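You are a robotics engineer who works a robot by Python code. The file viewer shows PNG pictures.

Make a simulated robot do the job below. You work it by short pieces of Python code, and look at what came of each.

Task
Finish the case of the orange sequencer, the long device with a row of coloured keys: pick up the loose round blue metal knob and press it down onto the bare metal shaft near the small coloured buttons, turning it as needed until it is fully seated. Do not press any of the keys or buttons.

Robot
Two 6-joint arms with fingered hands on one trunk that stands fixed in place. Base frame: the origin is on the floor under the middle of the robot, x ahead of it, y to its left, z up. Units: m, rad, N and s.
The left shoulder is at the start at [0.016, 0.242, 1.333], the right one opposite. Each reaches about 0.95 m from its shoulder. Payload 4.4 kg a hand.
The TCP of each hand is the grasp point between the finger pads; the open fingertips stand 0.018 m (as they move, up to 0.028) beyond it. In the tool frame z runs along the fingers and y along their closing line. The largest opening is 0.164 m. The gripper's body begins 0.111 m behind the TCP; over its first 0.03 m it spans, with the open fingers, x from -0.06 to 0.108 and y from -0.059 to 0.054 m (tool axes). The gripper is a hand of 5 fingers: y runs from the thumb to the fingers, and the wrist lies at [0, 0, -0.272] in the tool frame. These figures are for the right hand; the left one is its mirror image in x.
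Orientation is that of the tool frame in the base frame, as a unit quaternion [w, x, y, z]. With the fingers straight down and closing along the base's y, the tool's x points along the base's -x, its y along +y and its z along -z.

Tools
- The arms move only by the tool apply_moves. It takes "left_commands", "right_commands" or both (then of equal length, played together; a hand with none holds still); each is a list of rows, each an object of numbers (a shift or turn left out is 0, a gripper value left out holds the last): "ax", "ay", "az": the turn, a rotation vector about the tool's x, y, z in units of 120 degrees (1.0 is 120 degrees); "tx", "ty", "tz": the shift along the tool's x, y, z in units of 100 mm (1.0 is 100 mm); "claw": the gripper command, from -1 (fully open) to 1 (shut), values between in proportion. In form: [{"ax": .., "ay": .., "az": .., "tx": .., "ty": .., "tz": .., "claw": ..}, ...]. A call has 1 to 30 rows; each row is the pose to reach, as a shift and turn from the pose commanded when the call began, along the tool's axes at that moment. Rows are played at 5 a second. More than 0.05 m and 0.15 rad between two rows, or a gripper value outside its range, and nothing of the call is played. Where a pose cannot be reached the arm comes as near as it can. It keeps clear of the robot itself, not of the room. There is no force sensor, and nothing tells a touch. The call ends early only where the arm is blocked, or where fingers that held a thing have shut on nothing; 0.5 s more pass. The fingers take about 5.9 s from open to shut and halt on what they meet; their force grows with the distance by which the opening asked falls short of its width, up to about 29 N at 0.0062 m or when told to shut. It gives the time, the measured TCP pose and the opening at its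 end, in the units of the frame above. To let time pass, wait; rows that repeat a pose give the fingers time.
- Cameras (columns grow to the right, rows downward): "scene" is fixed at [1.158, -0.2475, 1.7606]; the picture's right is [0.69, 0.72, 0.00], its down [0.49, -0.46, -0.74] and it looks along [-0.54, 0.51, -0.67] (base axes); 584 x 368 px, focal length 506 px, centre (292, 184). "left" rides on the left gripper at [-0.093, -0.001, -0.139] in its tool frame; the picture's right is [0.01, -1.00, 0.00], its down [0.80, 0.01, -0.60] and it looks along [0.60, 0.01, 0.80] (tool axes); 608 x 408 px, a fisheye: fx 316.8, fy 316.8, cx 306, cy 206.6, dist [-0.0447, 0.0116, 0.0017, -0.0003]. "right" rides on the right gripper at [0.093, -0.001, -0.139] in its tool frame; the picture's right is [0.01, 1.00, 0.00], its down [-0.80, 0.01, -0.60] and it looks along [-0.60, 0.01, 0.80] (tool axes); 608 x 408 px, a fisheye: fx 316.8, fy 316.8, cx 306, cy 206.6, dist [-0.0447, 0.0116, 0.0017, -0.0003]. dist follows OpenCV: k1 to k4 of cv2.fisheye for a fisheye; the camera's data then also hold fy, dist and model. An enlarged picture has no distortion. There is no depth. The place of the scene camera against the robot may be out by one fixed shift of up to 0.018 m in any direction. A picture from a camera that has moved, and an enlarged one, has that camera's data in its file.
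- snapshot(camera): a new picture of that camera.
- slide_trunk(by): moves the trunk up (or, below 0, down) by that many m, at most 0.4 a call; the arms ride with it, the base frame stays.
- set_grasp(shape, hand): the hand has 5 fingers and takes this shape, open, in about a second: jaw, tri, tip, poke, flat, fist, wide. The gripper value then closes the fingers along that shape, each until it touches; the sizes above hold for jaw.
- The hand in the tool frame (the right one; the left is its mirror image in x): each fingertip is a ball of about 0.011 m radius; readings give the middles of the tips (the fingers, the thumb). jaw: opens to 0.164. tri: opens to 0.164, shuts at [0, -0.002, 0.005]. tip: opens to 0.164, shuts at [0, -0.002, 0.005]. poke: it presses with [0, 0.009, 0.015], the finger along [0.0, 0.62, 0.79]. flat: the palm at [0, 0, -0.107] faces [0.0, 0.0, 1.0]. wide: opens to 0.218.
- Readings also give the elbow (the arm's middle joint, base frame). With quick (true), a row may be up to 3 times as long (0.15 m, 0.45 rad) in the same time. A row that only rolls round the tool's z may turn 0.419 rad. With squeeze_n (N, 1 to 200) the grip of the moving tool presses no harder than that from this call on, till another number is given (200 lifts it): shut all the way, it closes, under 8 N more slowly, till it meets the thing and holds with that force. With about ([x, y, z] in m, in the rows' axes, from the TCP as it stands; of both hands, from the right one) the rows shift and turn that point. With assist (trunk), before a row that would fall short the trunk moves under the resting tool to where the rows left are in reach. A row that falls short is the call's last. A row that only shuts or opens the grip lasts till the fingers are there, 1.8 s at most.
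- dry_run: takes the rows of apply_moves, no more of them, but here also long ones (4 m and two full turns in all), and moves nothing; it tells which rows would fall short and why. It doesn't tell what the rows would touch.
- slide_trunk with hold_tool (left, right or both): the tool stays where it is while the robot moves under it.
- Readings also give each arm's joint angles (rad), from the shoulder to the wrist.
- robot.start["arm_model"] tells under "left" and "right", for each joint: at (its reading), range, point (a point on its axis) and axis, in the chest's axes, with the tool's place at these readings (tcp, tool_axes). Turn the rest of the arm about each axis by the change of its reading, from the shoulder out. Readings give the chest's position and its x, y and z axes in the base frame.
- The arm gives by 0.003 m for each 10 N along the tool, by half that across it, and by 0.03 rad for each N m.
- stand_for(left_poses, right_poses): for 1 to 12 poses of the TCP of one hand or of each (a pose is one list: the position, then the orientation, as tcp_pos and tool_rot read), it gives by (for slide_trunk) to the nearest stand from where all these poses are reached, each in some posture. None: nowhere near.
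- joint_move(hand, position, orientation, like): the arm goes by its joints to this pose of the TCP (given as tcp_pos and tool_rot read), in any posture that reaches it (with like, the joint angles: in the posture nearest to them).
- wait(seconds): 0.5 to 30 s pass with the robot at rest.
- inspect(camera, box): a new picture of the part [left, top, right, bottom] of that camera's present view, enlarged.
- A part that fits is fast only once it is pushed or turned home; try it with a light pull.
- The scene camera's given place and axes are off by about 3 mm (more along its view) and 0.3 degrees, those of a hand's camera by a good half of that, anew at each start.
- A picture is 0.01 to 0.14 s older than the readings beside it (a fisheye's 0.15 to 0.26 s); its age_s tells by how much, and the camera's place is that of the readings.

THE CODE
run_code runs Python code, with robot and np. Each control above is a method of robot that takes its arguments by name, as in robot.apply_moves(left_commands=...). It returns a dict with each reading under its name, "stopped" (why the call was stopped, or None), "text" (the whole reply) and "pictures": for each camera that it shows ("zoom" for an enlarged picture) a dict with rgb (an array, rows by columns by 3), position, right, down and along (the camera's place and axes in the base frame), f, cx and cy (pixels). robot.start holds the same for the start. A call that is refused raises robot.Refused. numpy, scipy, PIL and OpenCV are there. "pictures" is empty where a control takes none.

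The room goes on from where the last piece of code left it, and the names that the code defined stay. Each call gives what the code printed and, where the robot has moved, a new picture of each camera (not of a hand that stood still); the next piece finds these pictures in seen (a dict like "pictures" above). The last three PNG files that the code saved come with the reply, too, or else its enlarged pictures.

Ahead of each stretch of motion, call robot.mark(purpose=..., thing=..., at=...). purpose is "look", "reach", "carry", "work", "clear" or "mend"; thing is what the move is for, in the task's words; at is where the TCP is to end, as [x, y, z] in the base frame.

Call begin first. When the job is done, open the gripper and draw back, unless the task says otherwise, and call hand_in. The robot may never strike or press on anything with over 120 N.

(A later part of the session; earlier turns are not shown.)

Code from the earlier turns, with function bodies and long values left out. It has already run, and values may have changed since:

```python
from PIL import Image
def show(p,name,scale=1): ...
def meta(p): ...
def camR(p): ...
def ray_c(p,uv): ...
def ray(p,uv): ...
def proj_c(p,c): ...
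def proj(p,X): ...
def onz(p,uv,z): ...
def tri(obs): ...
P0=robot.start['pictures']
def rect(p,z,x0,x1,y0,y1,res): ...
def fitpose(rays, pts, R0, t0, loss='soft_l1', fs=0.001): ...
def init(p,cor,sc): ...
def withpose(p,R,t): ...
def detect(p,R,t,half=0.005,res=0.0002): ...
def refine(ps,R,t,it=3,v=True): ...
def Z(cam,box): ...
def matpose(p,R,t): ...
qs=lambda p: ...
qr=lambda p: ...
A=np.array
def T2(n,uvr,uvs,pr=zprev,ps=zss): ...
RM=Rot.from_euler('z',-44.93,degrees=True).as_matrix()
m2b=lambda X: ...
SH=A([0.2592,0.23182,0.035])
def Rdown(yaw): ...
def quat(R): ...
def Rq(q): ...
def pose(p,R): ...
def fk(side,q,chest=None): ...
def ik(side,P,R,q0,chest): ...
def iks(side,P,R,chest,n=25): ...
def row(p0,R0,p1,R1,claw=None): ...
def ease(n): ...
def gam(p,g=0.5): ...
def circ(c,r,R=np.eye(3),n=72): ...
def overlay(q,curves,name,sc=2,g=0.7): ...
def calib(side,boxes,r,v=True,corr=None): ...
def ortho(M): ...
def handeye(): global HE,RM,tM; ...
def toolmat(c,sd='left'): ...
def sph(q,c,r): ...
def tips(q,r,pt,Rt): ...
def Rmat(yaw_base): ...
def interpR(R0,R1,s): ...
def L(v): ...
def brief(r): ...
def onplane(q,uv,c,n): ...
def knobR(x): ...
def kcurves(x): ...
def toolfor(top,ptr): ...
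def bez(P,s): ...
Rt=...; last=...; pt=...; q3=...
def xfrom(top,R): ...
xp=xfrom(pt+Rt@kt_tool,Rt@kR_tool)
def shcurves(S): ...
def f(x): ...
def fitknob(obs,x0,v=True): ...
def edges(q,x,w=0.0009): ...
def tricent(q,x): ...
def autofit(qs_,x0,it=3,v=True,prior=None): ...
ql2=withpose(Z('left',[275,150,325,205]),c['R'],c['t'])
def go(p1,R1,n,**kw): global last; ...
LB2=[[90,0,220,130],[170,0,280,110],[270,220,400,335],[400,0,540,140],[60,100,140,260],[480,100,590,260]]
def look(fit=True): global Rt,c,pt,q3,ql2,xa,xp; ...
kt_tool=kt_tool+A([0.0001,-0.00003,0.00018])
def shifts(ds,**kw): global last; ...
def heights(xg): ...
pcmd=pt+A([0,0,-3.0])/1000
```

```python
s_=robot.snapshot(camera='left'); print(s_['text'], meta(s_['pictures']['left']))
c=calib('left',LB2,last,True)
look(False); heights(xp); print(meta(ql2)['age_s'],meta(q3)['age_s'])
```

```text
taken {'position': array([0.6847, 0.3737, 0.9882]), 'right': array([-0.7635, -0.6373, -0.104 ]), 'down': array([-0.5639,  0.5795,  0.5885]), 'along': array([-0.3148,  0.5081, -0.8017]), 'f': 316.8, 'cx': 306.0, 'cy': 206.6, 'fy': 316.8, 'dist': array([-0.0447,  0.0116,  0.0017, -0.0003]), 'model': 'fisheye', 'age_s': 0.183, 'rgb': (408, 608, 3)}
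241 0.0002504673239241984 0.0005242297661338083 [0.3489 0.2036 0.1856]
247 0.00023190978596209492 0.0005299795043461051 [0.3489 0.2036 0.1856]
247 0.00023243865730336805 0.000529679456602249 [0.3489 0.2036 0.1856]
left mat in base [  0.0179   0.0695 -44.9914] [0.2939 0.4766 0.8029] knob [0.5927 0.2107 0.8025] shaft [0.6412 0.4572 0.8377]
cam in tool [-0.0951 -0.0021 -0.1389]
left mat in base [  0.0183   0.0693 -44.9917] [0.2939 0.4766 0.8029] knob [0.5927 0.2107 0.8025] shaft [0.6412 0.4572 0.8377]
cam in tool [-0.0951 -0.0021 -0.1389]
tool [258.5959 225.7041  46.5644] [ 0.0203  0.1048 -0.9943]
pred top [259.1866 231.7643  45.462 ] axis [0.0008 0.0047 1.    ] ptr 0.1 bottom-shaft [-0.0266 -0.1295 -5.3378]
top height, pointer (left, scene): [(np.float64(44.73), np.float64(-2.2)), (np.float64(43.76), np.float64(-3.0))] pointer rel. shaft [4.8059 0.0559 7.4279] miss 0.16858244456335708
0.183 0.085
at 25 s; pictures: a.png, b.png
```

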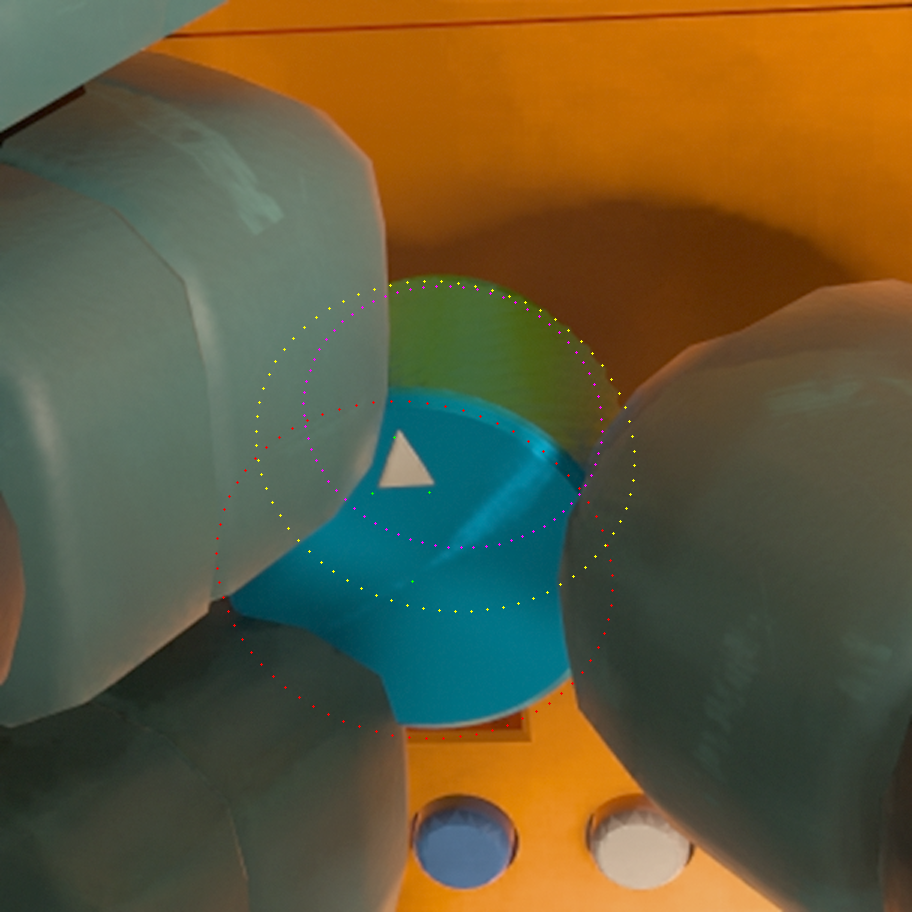

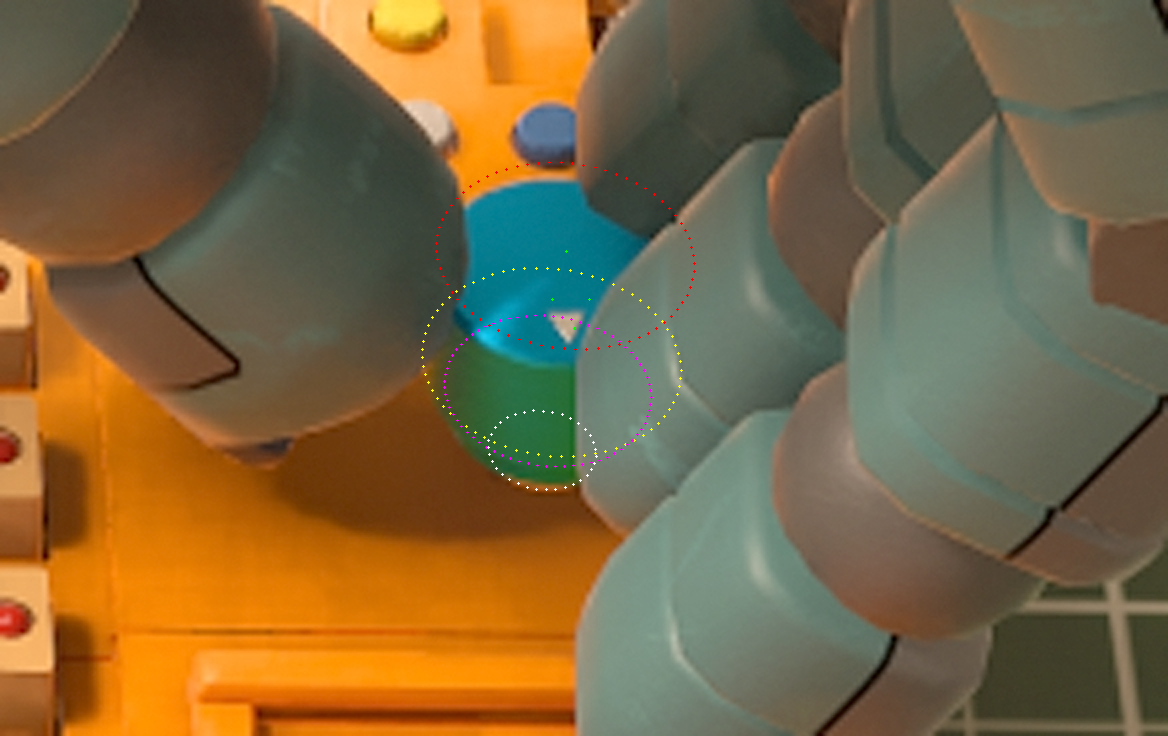

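```python
pcmd=pt+A([0,0,-4.0])/1000
robot.mark(purpose='work',thing='blue metal knob onto the metal shaft',at=L(m2b(pcmd)))
shifts([(0,0.05,-1),(0,0.1,-2),(0,0.15,-3),(0,0.15,-4.0)])
look(False); print('off command',(pt-pcmd)*1000); heights(xp)
```

```text
{'stopped': None, 'time': 25.7, 'left_tcp_pos': [0.6372, 0.4547, 0.8465], 'left_tool_rot': [0.028, 0.417, 0.907, 0.045], 'left_finger_gap': 0.013, 'left_fingertips': [[-0.0429, 0.0178, 0.0056], [-0.0137, 0.0178, 0.0054], [0.0133, 0.0178, 0.0055], [0.0428, 0.0178, 0.006], [-0.0012, -0.0155, 0.0019]], 'left_joint angles': [0.714, 0.557, 0.0, 1.018, 0.447, -1.663, 0.623], 'chest position': [0.0116, 0.003, 1.2847]}
left mat in base [  0.078   -0.0678 -44.9704] [0.2927 0.4775 0.8017] knob [0.5916 0.2118 0.8022] shaft [0.6399 0.4583 0.8373]
cam in tool [-0.0928 -0.002  -0.1385]
tool [259.1489 226.0504  43.7791] [ 0.02    0.1043 -0.9943]
pred top [259.7389 232.1102  42.6739] axis [0.0011 0.0051 1.    ] ptr 0.1 bottom-shaft [ 0.5208  0.2095 -8.1259]
off command [0.5529 0.3463 1.2147]
top height, pointer (left, scene): [(np.float64(41.09), np.float64(2.4)), (np.float64(40.13), np.float64(1.5))] pointer rel. shaft [4.8095 0.5431 3.7981] miss 0.17151261660384765
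at 26 s; pictures: scene, left, a.png, b.png
```

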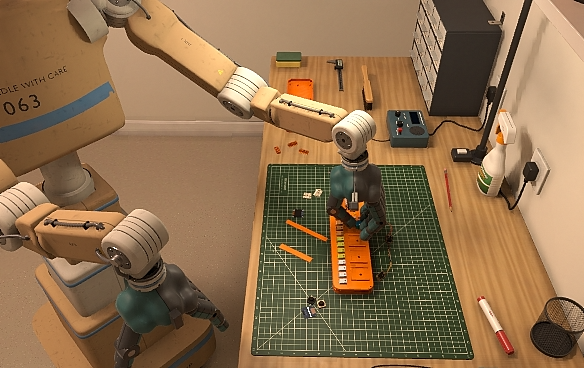

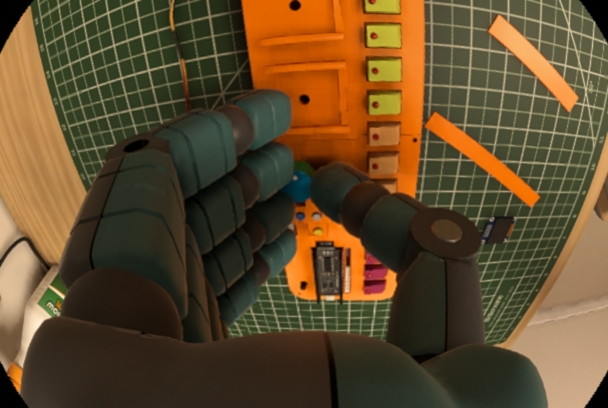

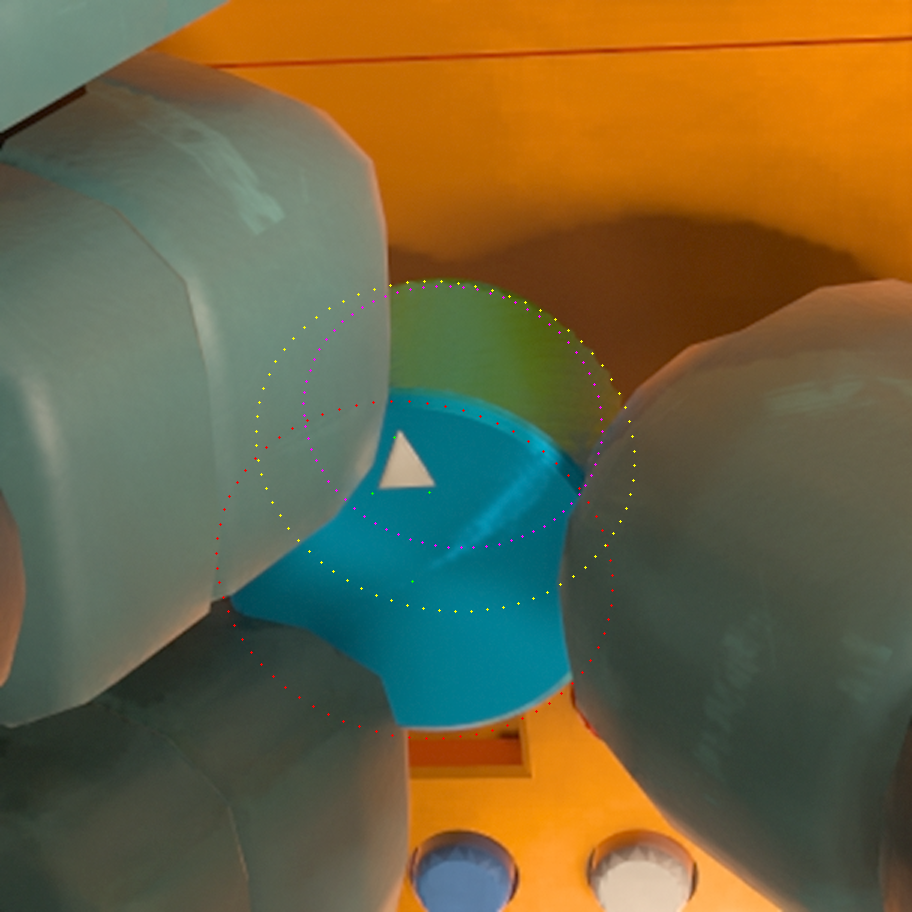

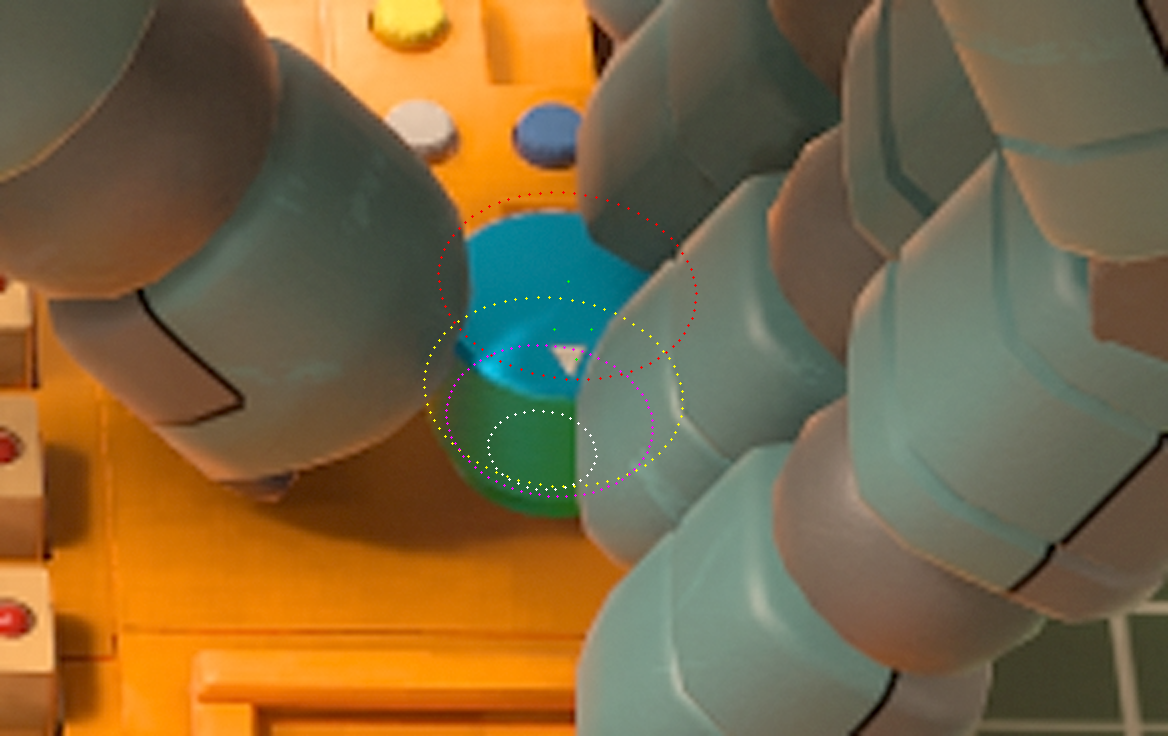

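```python
pcmd=pt+A([0,0,-4.0])/1000
robot.mark(purpose='work',thing='blue metal knob onto the metal shaft',at=L(m2b(pcmd)))
shifts([(0,0,-1),(0,0,-2),(0,0,-3),(0,0,-4.0)])
look(False); print('off command',(pt-pcmd)*1000); xg=A([SH[0],SH[1],0.040,0,0,0]); heights(xg)
```

```text
{'stopped': None, 'time': 26.6, 'left_tcp_pos': [0.6379, 0.4563, 0.8454], 'left_tool_rot': [0.028, 0.418, 0.907, 0.047], 'left_finger_gap': 0.0134, 'left_fingertips': [[-0.0429, 0.0178, 0.0056], [-0.0137, 0.0178, 0.0054], [0.0133, 0.0178, 0.0055], [0.0439, 0.0167, 0.0056], [0.0004, -0.0158, 0.0012]], 'left_joint angles': [0.719, 0.555, 0.0, 1.004, 0.443, -1.656, 0.62], 'chest position': [0.0105, 0.0023, 1.2864]}
left mat in base [  0.1158  -0.04   -44.9391] [0.2929 0.4773 0.8029] knob [0.592  0.2117 0.8032] shaft [0.6401 0.4583 0.8386]
cam in tool [-0.0935 -0.0024 -0.1394]
tool [259.095  226.6201  42.1817] [ 0.0204  0.1059 -0.9942]
pred top [259.6862 232.6815  41.0862] axis [0.0008 0.0035 1.    ] ptr 0.1 bottom-shaft [ 0.474   0.8055 -9.7137]
off command [-0.0539  0.5697  2.4026]
top height, pointer (left, scene): [(np.float64(40.38), np.float64(8.4)), (np.float64(40.6), np.float64(6.8))] pointer rel. shaft [6.4591 0.7116 6.0205] miss 0.049258236240849046
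at 27 s; pictures: scene, a.png, b.png
```

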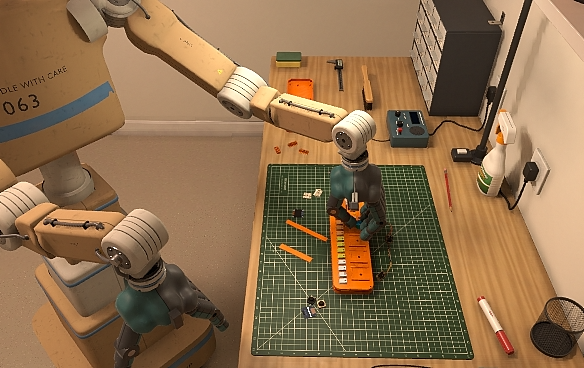

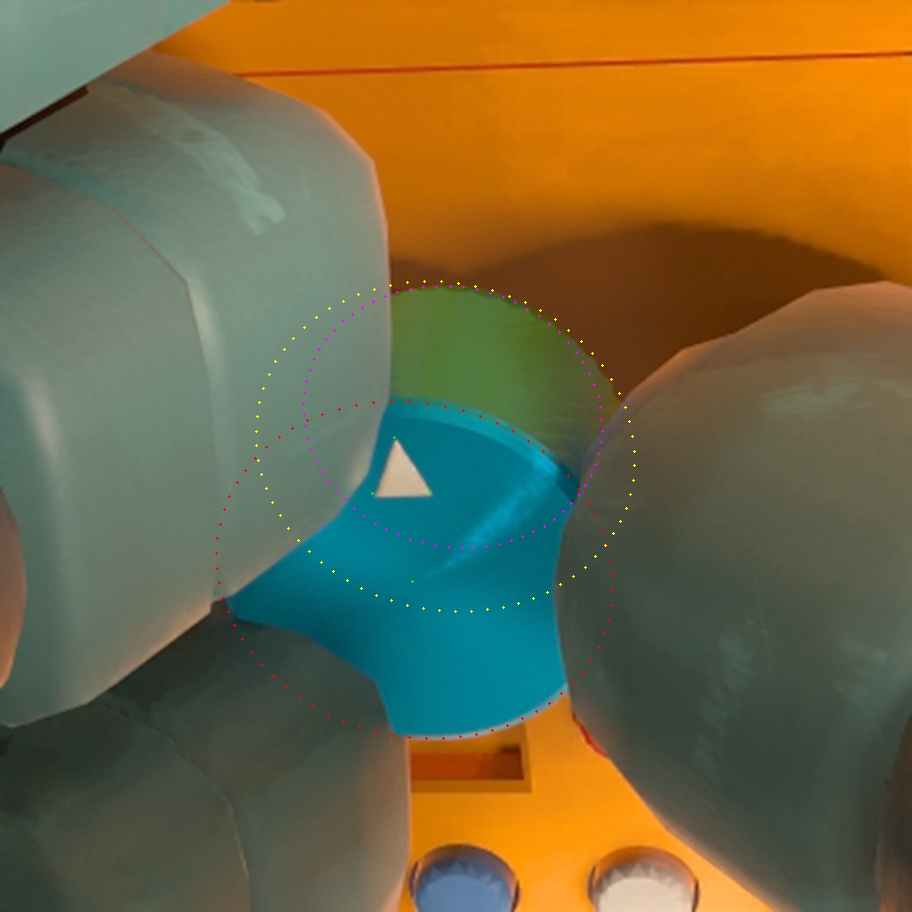

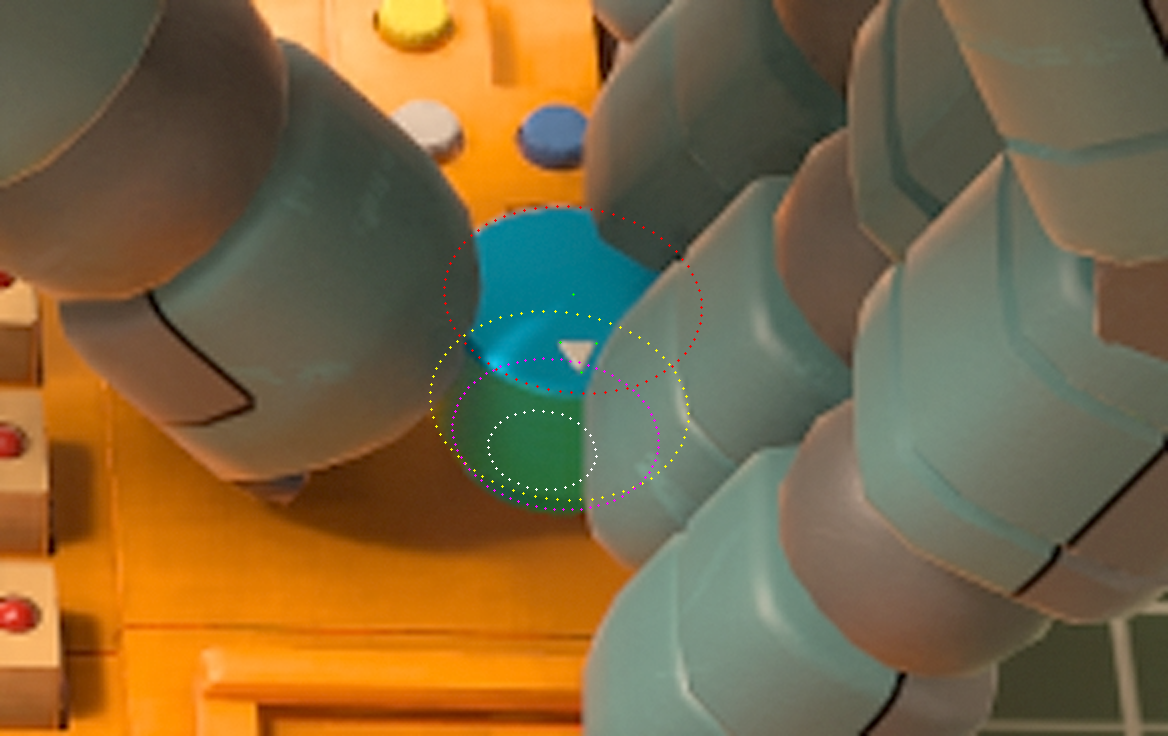

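```python
pcmd=pt+A([0,-0.5,-4.5])/1000
robot.mark(purpose='work',thing='blue metal knob onto the metal shaft',at=L(m2b(pcmd)))
shifts([(0,-0.15,-1.2),(0,-0.3,-2.4),(0,-0.4,-3.5),(0,-0.5,-4.5)])
look(False); print('off command',(pt-pcmd)*1000); heights(xg)
```

```text
{'stopped': None, 'time': 27.6, 'left_tcp_pos': [0.6389, 0.4542, 0.8451], 'left_tool_rot': [0.031, 0.417, 0.907, 0.05], 'left_finger_gap': 0.0135, 'left_fingertips': [[-0.0429, 0.0178, 0.0056], [-0.0137, 0.0178, 0.0054], [0.0133, 0.0178, 0.0055], [0.0423, 0.0186, 0.0055], [0.0004, -0.0158, 0.0012]], 'left_joint angles': [0.714, 0.553, 0.0, 1.011, 0.44, -1.649, 0.62], 'chest position': [0.0114, 0.0022, 1.2859]}
left mat in base [  0.1216  -0.0233 -44.9012] [0.293  0.4779 0.8021] knob [0.5923 0.2125 0.8023] shaft [0.6402 0.4591 0.8377]
cam in tool [-0.0914 -0.0017 -0.138 ]
tool [259.6713 226.5635  41.5476] [ 0.0233  0.1144 -0.9932]
pred top [260.2763 232.6331  40.5061] axis [-0.002  -0.0051  1.    ] ptr -0.0 bottom-shaft [  1.1075   0.8934 -10.2936]
off command [0.5764 0.4434 3.8659]
top height, pointer (left, scene): [(np.float64(39.25), np.float64(12.3)), (np.float64(39.61), np.float64(10.9))] pointer rel. shaft [6.5657 1.0838 5.2031] miss 0.01373286168791212
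at 28 s; pictures: scene, a.png, b.png
```

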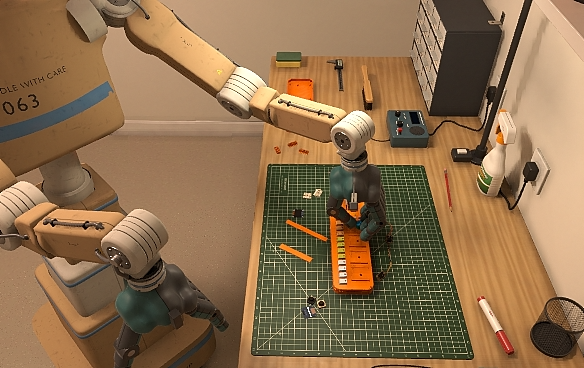

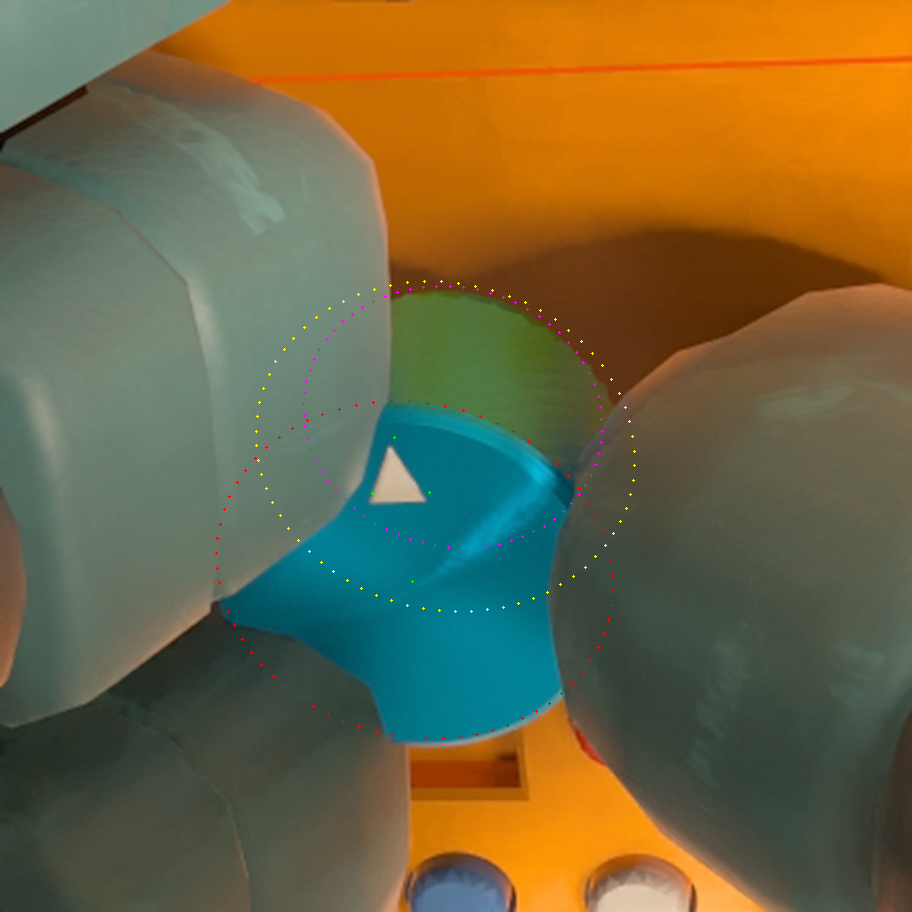

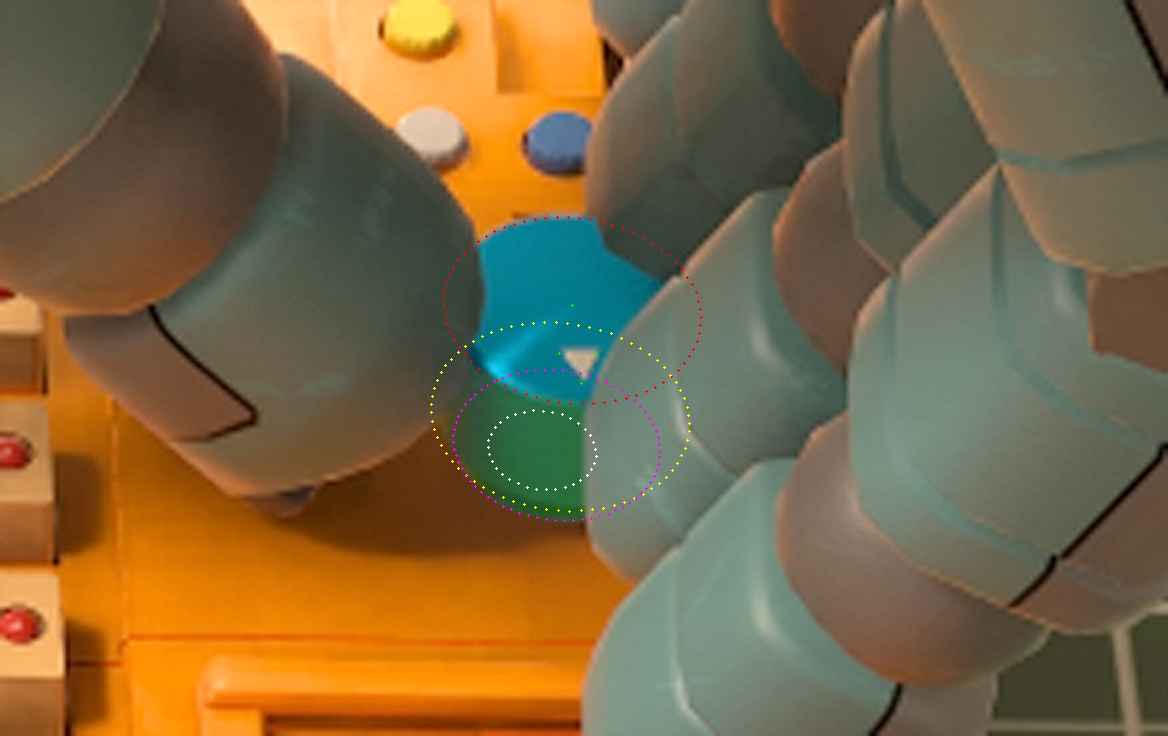

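```python
pressL,pressS=ql2,q3
wideS_press=qs(Z('scene',[325,188,385,300]))
pcmd=pt+A([0.0,0.3,3.5])/1000
robot.mark(purpose='work',thing='blue metal knob: light pull to check the fit',at=L(m2b(pcmd)))
shifts([A([0.2,0.9,10.5])*s for s in (0.2,0.45,0.7,0.85,0.94,1.0)])
look(False); heights(xg+[0,0,0.001,0,0,0])
wideS_pull=qs(Z('scene',[325,188,385,300]))
Image.fromarray(np.hstack([wideS_press['rgb'][:,180:420],wideS_pull['rgb'][:,180:420]])).resize((1200,920),Image.LANCZOS).save('c.png')
```

```text
{'stopped': None, 'time': 29.7, 'left_tcp_pos': [0.6381, 0.4549, 0.8472], 'left_tool_rot': [0.028, 0.418, 0.907, 0.047], 'left_finger_gap': 0.013, 'left_fingertips': [[-0.0429, 0.0178, 0.0056], [-0.0137, 0.0178, 0.0054], [0.0133, 0.0178, 0.0055], [0.0423, 0.0186, 0.0055], [0.0004, -0.0158, 0.0012]], 'left_joint angles': [0.709, 0.559, 0.0, 1.031, 0.449, -1.67, 0.627], 'chest position': [0.0149, 0.0046, 1.2864]}
left mat in base [  0.1292  -0.0006 -44.9262] [0.293  0.479  0.8051] knob [0.5921 0.2135 0.8052] shaft [0.6402 0.46   0.8406]
cam in tool [-0.0911 -0.0013 -0.1406]
tool [259.0799 226.0699  43.2644] [ 0.0212  0.1078 -0.994 ]
pred top [259.6775 232.1328  42.1809] axis [0.0001 0.0016 1.    ] ptr 0.0 bottom-shaft [ 0.476   0.2869 -8.6191]
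top height, pointer (left, scene): [(np.float64(40.88), np.float64(6.4)), (np.float64(42.2), np.float64(3.1))] pointer rel. shaft [ 8.14   -0.0116  9.342 ] miss 0.013708914060603586
at 30 s; pictures: scene, left, a.png, b.png, c.png
```

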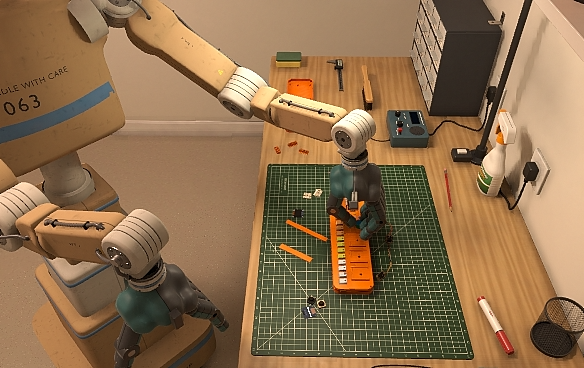

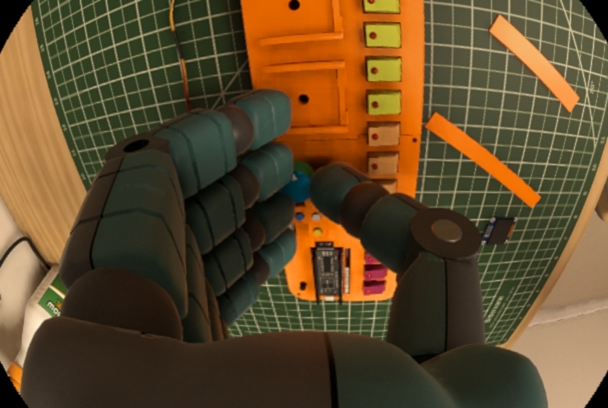

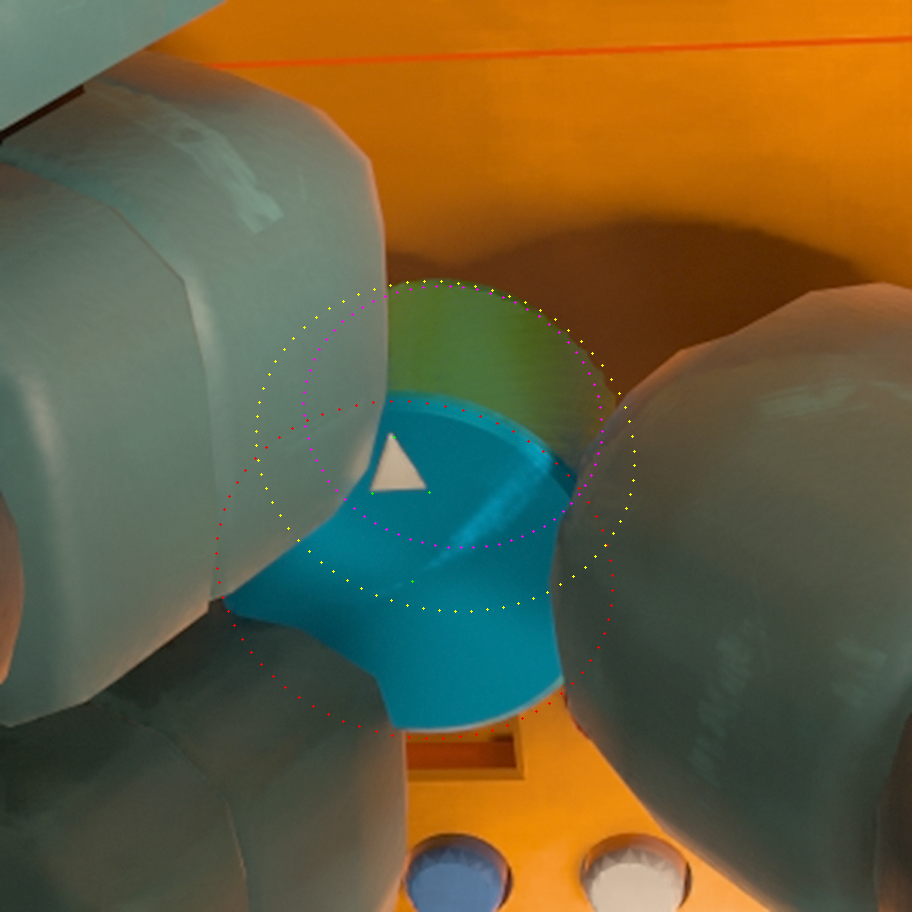

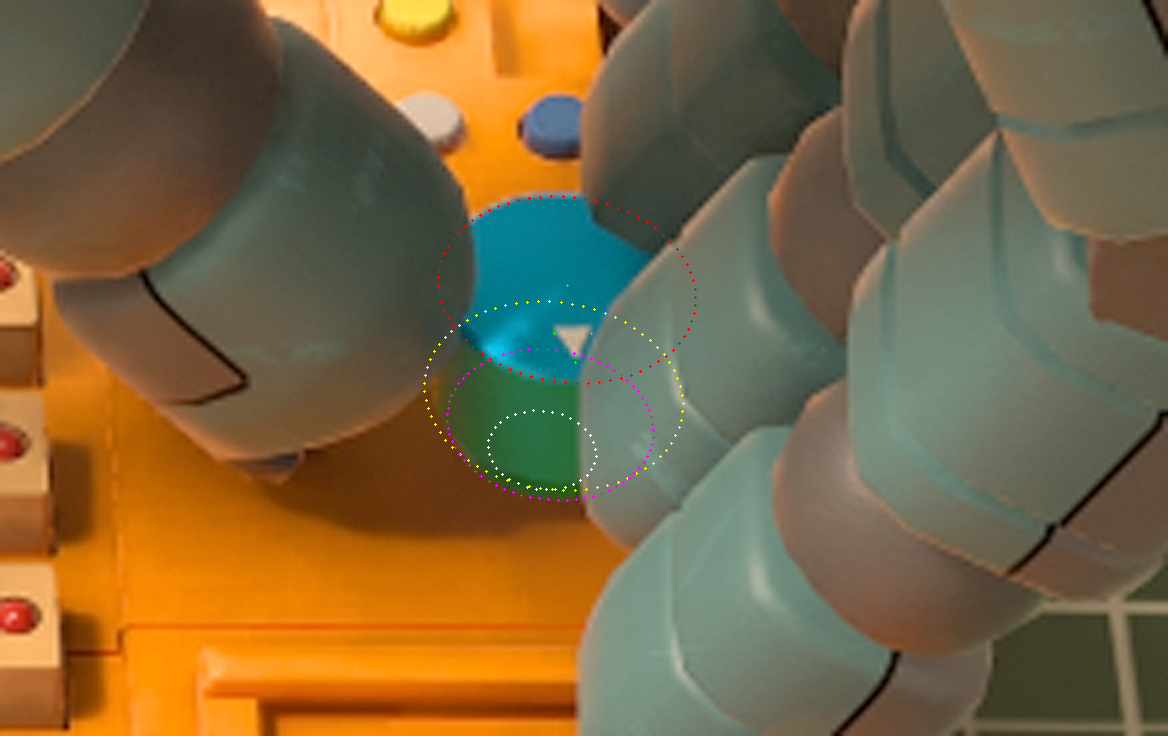

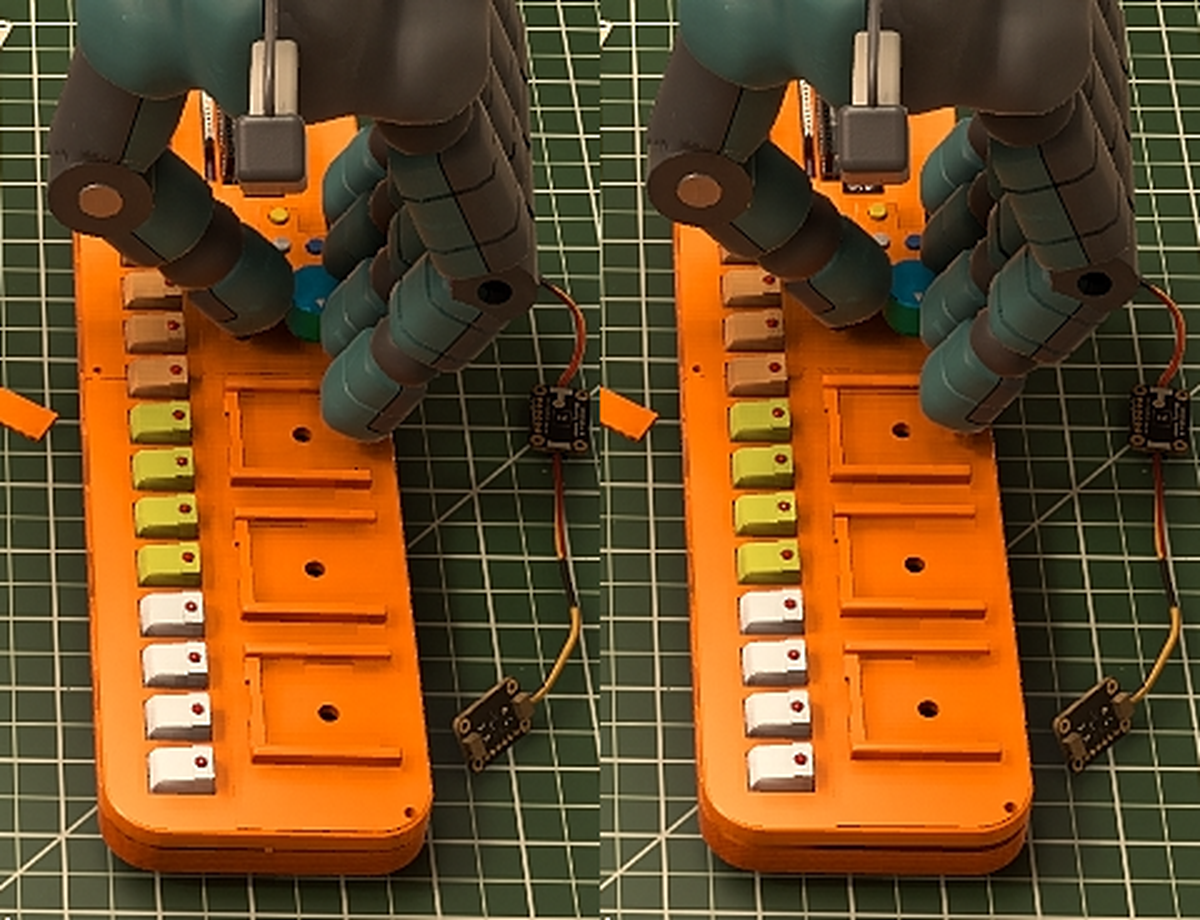

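```python
def blob(q,u,rad,fn):
    im=q['rgb'].astype(float); yy,xx=np.mgrid[:im.shape[0],:im.shape[1]]+.5
    m=fn(im)&(np.hypot(xx-u[0],yy-u[1])<rad); return A([xx[m].mean(),yy[m].mean()])
def rel(q):
    t=blob(q,(287,172),18,lambda im:(im[...,0]>140)&(im[...,2]>110))
    b=blob(q,(278,64),26,lambda im:(im[...,2]>im[...,1]*1.25)&(im[...,2]>im[...,0]*1.4))
    led=blob(q,(8,308),16,lambda im:(im[...,0]>150)&(im[...,1]<50))
    print('pointer',t,'blue',b,'led',led,'pointer-blue',t-b)
pull1=q3
rel(pressS);rel(pull1)
robot.mark(purpose='work',thing='blue metal knob: light pull to check the fit',at=L(m2b(pt+[0,0,0.0018])))
shifts([(0,0,0.7),(0,0,1.3),(0,0,1.5)])
look(False); rel(q3)
```

```text
pointer [290.0676 180.2027] blue [280.2722  69.7135] led [  8.547  313.3054] pointer-blue [  9.7953 110.4892]
pointer [286.7099 168.9691] blue [277.8805  61.414 ] led [  7.25   308.6643] pointer-blue [  8.8294 107.5552]
{'stopped': None, 'time': 30.4, 'left_tcp_pos': [0.6382, 0.4549, 0.8491], 'left_tool_rot': [0.028, 0.418, 0.907, 0.047], 'left_finger_gap': 0.013, 'left_fingertips': [[-0.0429, 0.0178, 0.0056], [-0.0137, 0.0178, 0.0054], [0.0133, 0.0178, 0.0055], [0.0423, 0.0186, 0.0055], [0.0, -0.0164, 0.0016]], 'left_joint angles': [0.71, 0.559, 0.0, 1.031, 0.447, -1.672, 0.627], 'chest position': [0.0148, 0.0047, 1.2864]}
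left mat in base [ -0.0393  -0.0111 -44.7971] [0.294  0.4764 0.8034] knob [0.5937 0.2116 0.8034] shaft [0.6413 0.4583 0.8383]
cam in tool [-0.093  -0.0015 -0.1381]
tool [258.9419 225.8475  44.9419] [ 0.021   0.1078 -0.994 ]
pred top [259.5392 231.9105  43.8584] axis [0.0003 0.0016 1.    ] ptr 0.0 bottom-shaft [ 0.3346  0.0648 -6.9416]
pointer [286.     165.9231] blue [278.9751  58.2863] led [  7.4706 307.8382] pointer-blue [  7.0249 107.6368]
at 31 s; pictures: scene, a.png, b.png
```

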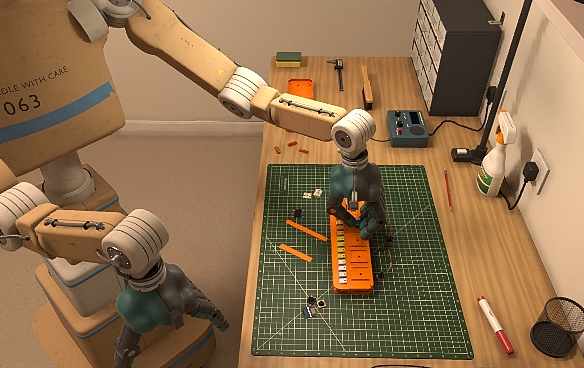

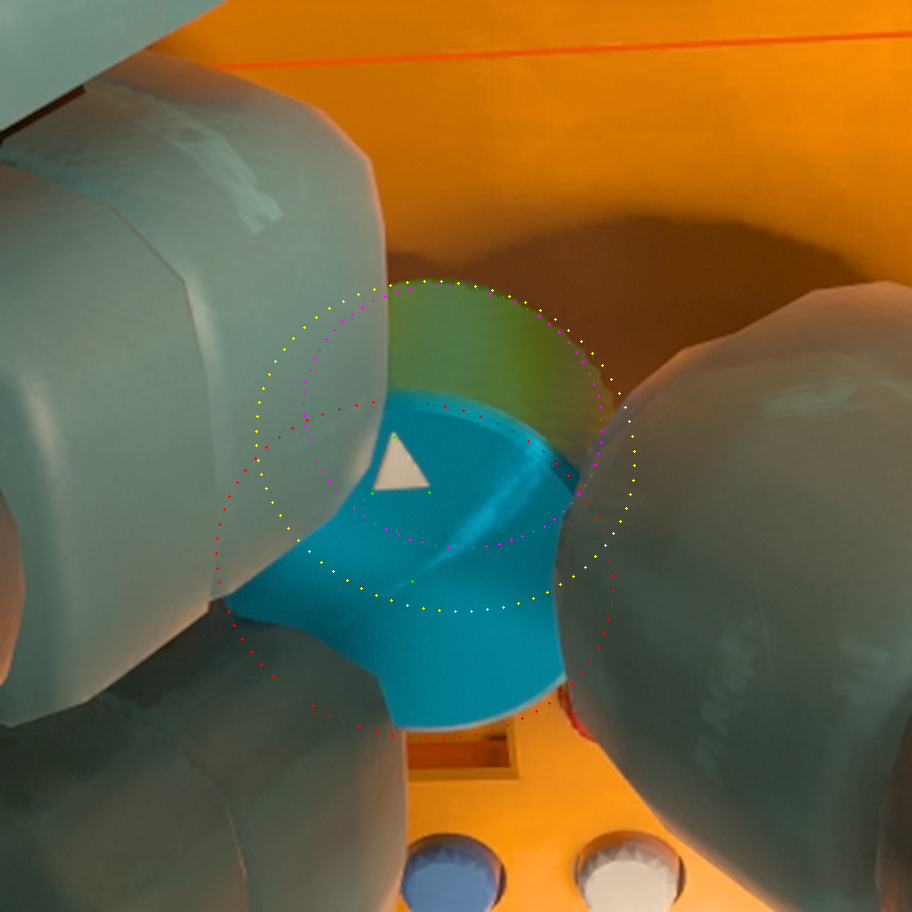

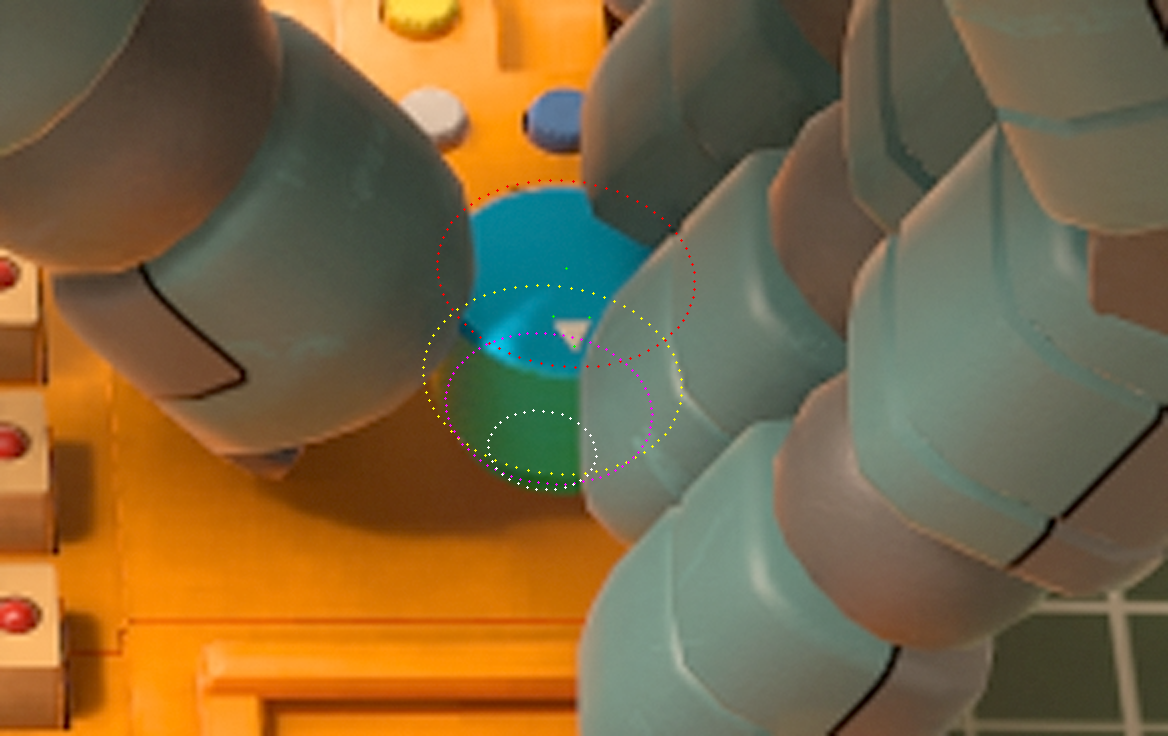

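```python
import glob
for fn in sorted(glob.glob('*_zoom.png'))[-95:]:
    im=np.array(Image.open(fn).convert('RGB'))
    if im.shape[0]==368:
        print(fn,end=' ')
        with np.errstate(all='ignore'): rel({'rgb':im})
```

```text
at 31 s; pictures: none, as the robot has not moved
```

```python
seq=[((0,0.1,-1.6),None),((0,0.2,-3.0),None),((0,0.3,-3.3),0.84),((0,1.0,-3.3),0.79),((0.2,2.2,-2.8),0.79),((0.4,2.8,-2.0),0.79)]
rows=[row(pt,Rt,pt+A(d)/1000,Rt,cl) for d,cl in seq]
robot.mark(purpose='clear',thing='blue metal knob',at=L(m2b(pt+A(seq[-1][0])/1000)))
last=robot.apply_moves(left_commands=rows); brief(last)
look(False); rel(q3)
print('tips rel shaft',(pt+A(last['left_fingertips'])@Rt.T-[SH[0],SH[1],0])*1000)
show(gam(Z('left',[240,110,420,260]),0.7),'a.png',1.5)
```

```text
{'stopped': None, 'time': 32.4, 'left_tcp_pos': [0.6416, 0.4558, 0.8482], 'left_tool_rot': [0.029, 0.418, 0.907, 0.047], 'left_finger_gap': 0.0173, 'left_fingertips': [[-0.044, 0.0203, 0.0058], [-0.014, 0.0201, 0.0061], [0.0135, 0.0197, 0.0057], [0.044, 0.0196, 0.0065], [-0.0002, -0.0176, 0.0017]], 'left_joint angles': [0.723, 0.557, 0.0, 1.007, 0.445, -1.66, 0.62], 'chest position': [0.0147, 0.0046, 1.2864]}
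left mat in base [  0.1239  -0.0603 -44.7717] [0.2931 0.4778 0.8037] knob [0.5929 0.2131 0.8042] shaft [0.6403 0.4598 0.8395]
cam in tool [-0.0912 -0.0013 -0.1387]
tool [260.7358 228.9681  43.4548] [ 0.0216  0.1069 -0.994 ]
pred top [261.3355 235.0299  42.3662] axis [-0.0003  0.0025  1.    ] ptr 0.0 bottom-shaft [ 2.1402  3.1703 -8.4337]
pointer [298.1939 179.7653] blue [290.6717  71.991 ] led [ 15.4531 314.6953] pointer-blue [  7.5222 107.7743]
tips rel shaft [[ 47.1088  14.3485  40.4601]
 [ 17.1993  16.5941  39.7496]
 [-10.2494  18.3656  39.7459]
 [-40.6387  20.8039  38.5427]
 [  0.3899 -20.1282  39.862 ]]
at 32 s; pictures: scene, left, b.png, a.png
```

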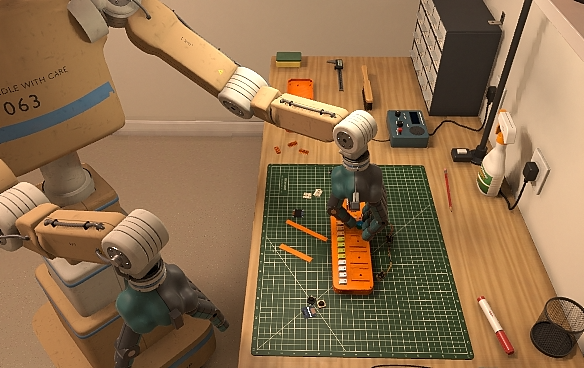

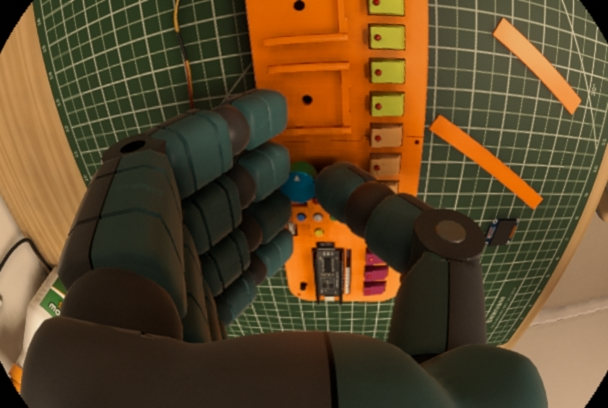

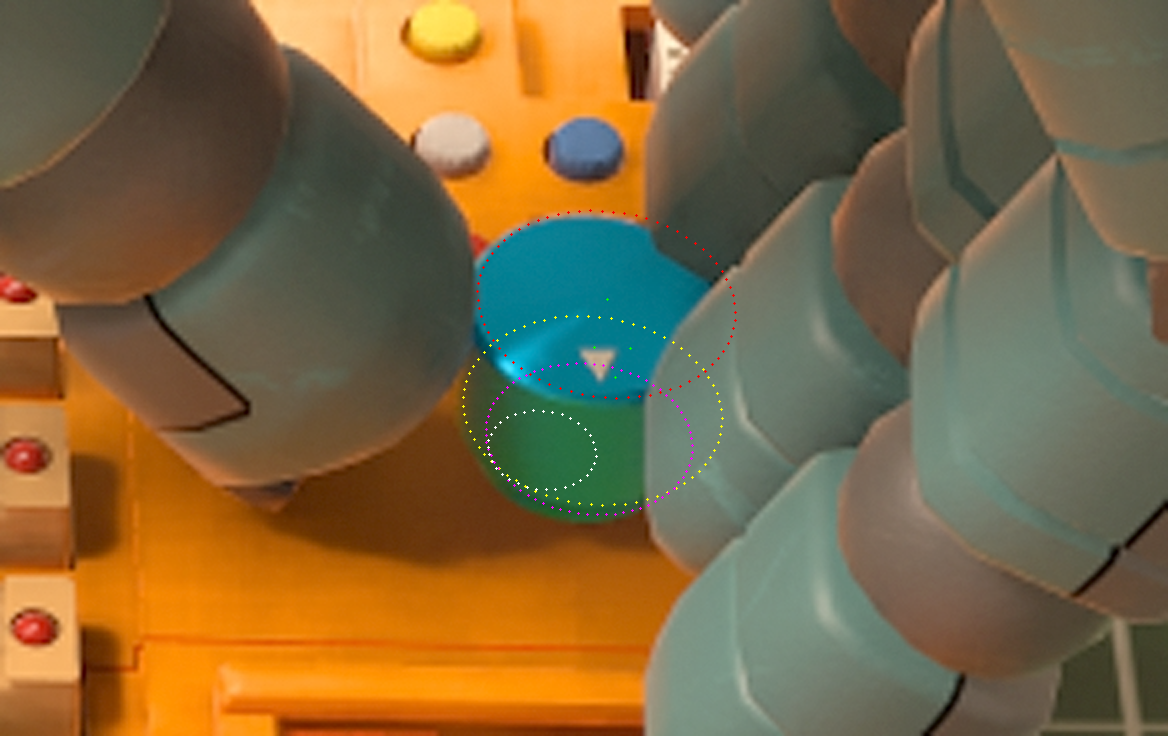

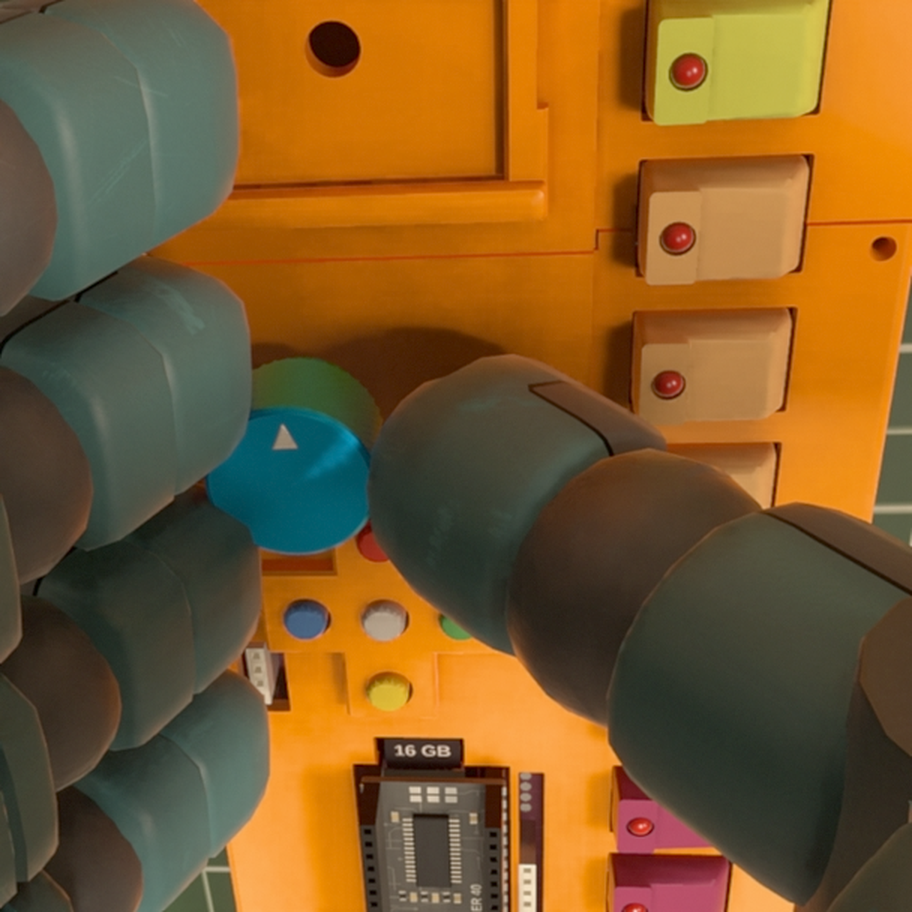

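```python
R1=Rmat(-49.5)
zs_=[0.3,1.5,5,12,23,37,53,69,83,93,98,100]
cl=[0.745,0.73,0.72,0.70,0.65,0.58,0.51,0.44,0.37,0.30,0.25,0.2]
rows=[]
for z,cc in zip(zs_,cl):
    s=np.clip((z-12)/88,0,1)
    rows.append(row(pt,Rt,pt+A([0,0,z/1000])+RM.T@A([0.0,0.02,0])*s*s,interpR(Rt,R1,s*0.3),cc))
d=robot.dry_run(left_commands=rows); print(d['text'])
if d['text'].startswith('every row'):
    robot.mark(purpose='clear',thing='blue metal knob',at=L(m2b(pt)+[0,0.02,0.1]))
    last=robot.apply_moves(left_commands=rows); brief(last)
    c=calib('left',LB2,last,False)
    q3=qs(Z('scene',[350,214,370,236])); show(q3,'a.png',2)
    u=proj(withpose(P0['left'],c['R'],c['t']),SH)[0]
    ql=withpose(Z('left',[u[0]-45,u[1]-40,u[0]+55,u[1]+60]),c['R'],c['t']); show(ql,'b.png',1.5)
    show(Z('scene',[245,155,480,365]),'c.png',2)
```

```text
every row is in reach
left fingertips at the last pose, as now bent (base frame): [[0.683, 0.458, 0.944], [0.665, 0.48, 0.943], [0.646, 0.501, 0.943], [0.628, 0.523, 0.943], [0.626, 0.465, 0.944]]
{'stopped': None, 'time': 35.2, 'left_tcp_pos': [0.6406, 0.477, 0.9489], 'left_tool_rot': [0.024, 0.418, 0.907, 0.034], 'left_finger_gap': 0.0646, 'left_fingertips': [[-0.0425, 0.0436, 0.0058], [-0.0142, 0.0444, 0.0061], [0.014, 0.044, 0.006], [0.0425, 0.0443, 0.0054], [-0.0002, -0.0469, 0.0034]], 'left_joint angles': [0.822, 0.67, 0.0, 1.063, 0.543, -1.852, 0.62], 'chest position': [0.0148, 0.0048, 1.2864]}
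left mat in base [  0.1587   0.05   -44.8933] [0.2938 0.4785 0.8027] knob [0.593  0.2132 0.8024] shaft [0.641  0.4597 0.8381]
cam in tool [-0.093  -0.0016 -0.1379]
at 35 s; pictures: scene, left, a.png, b.png, c.png
```

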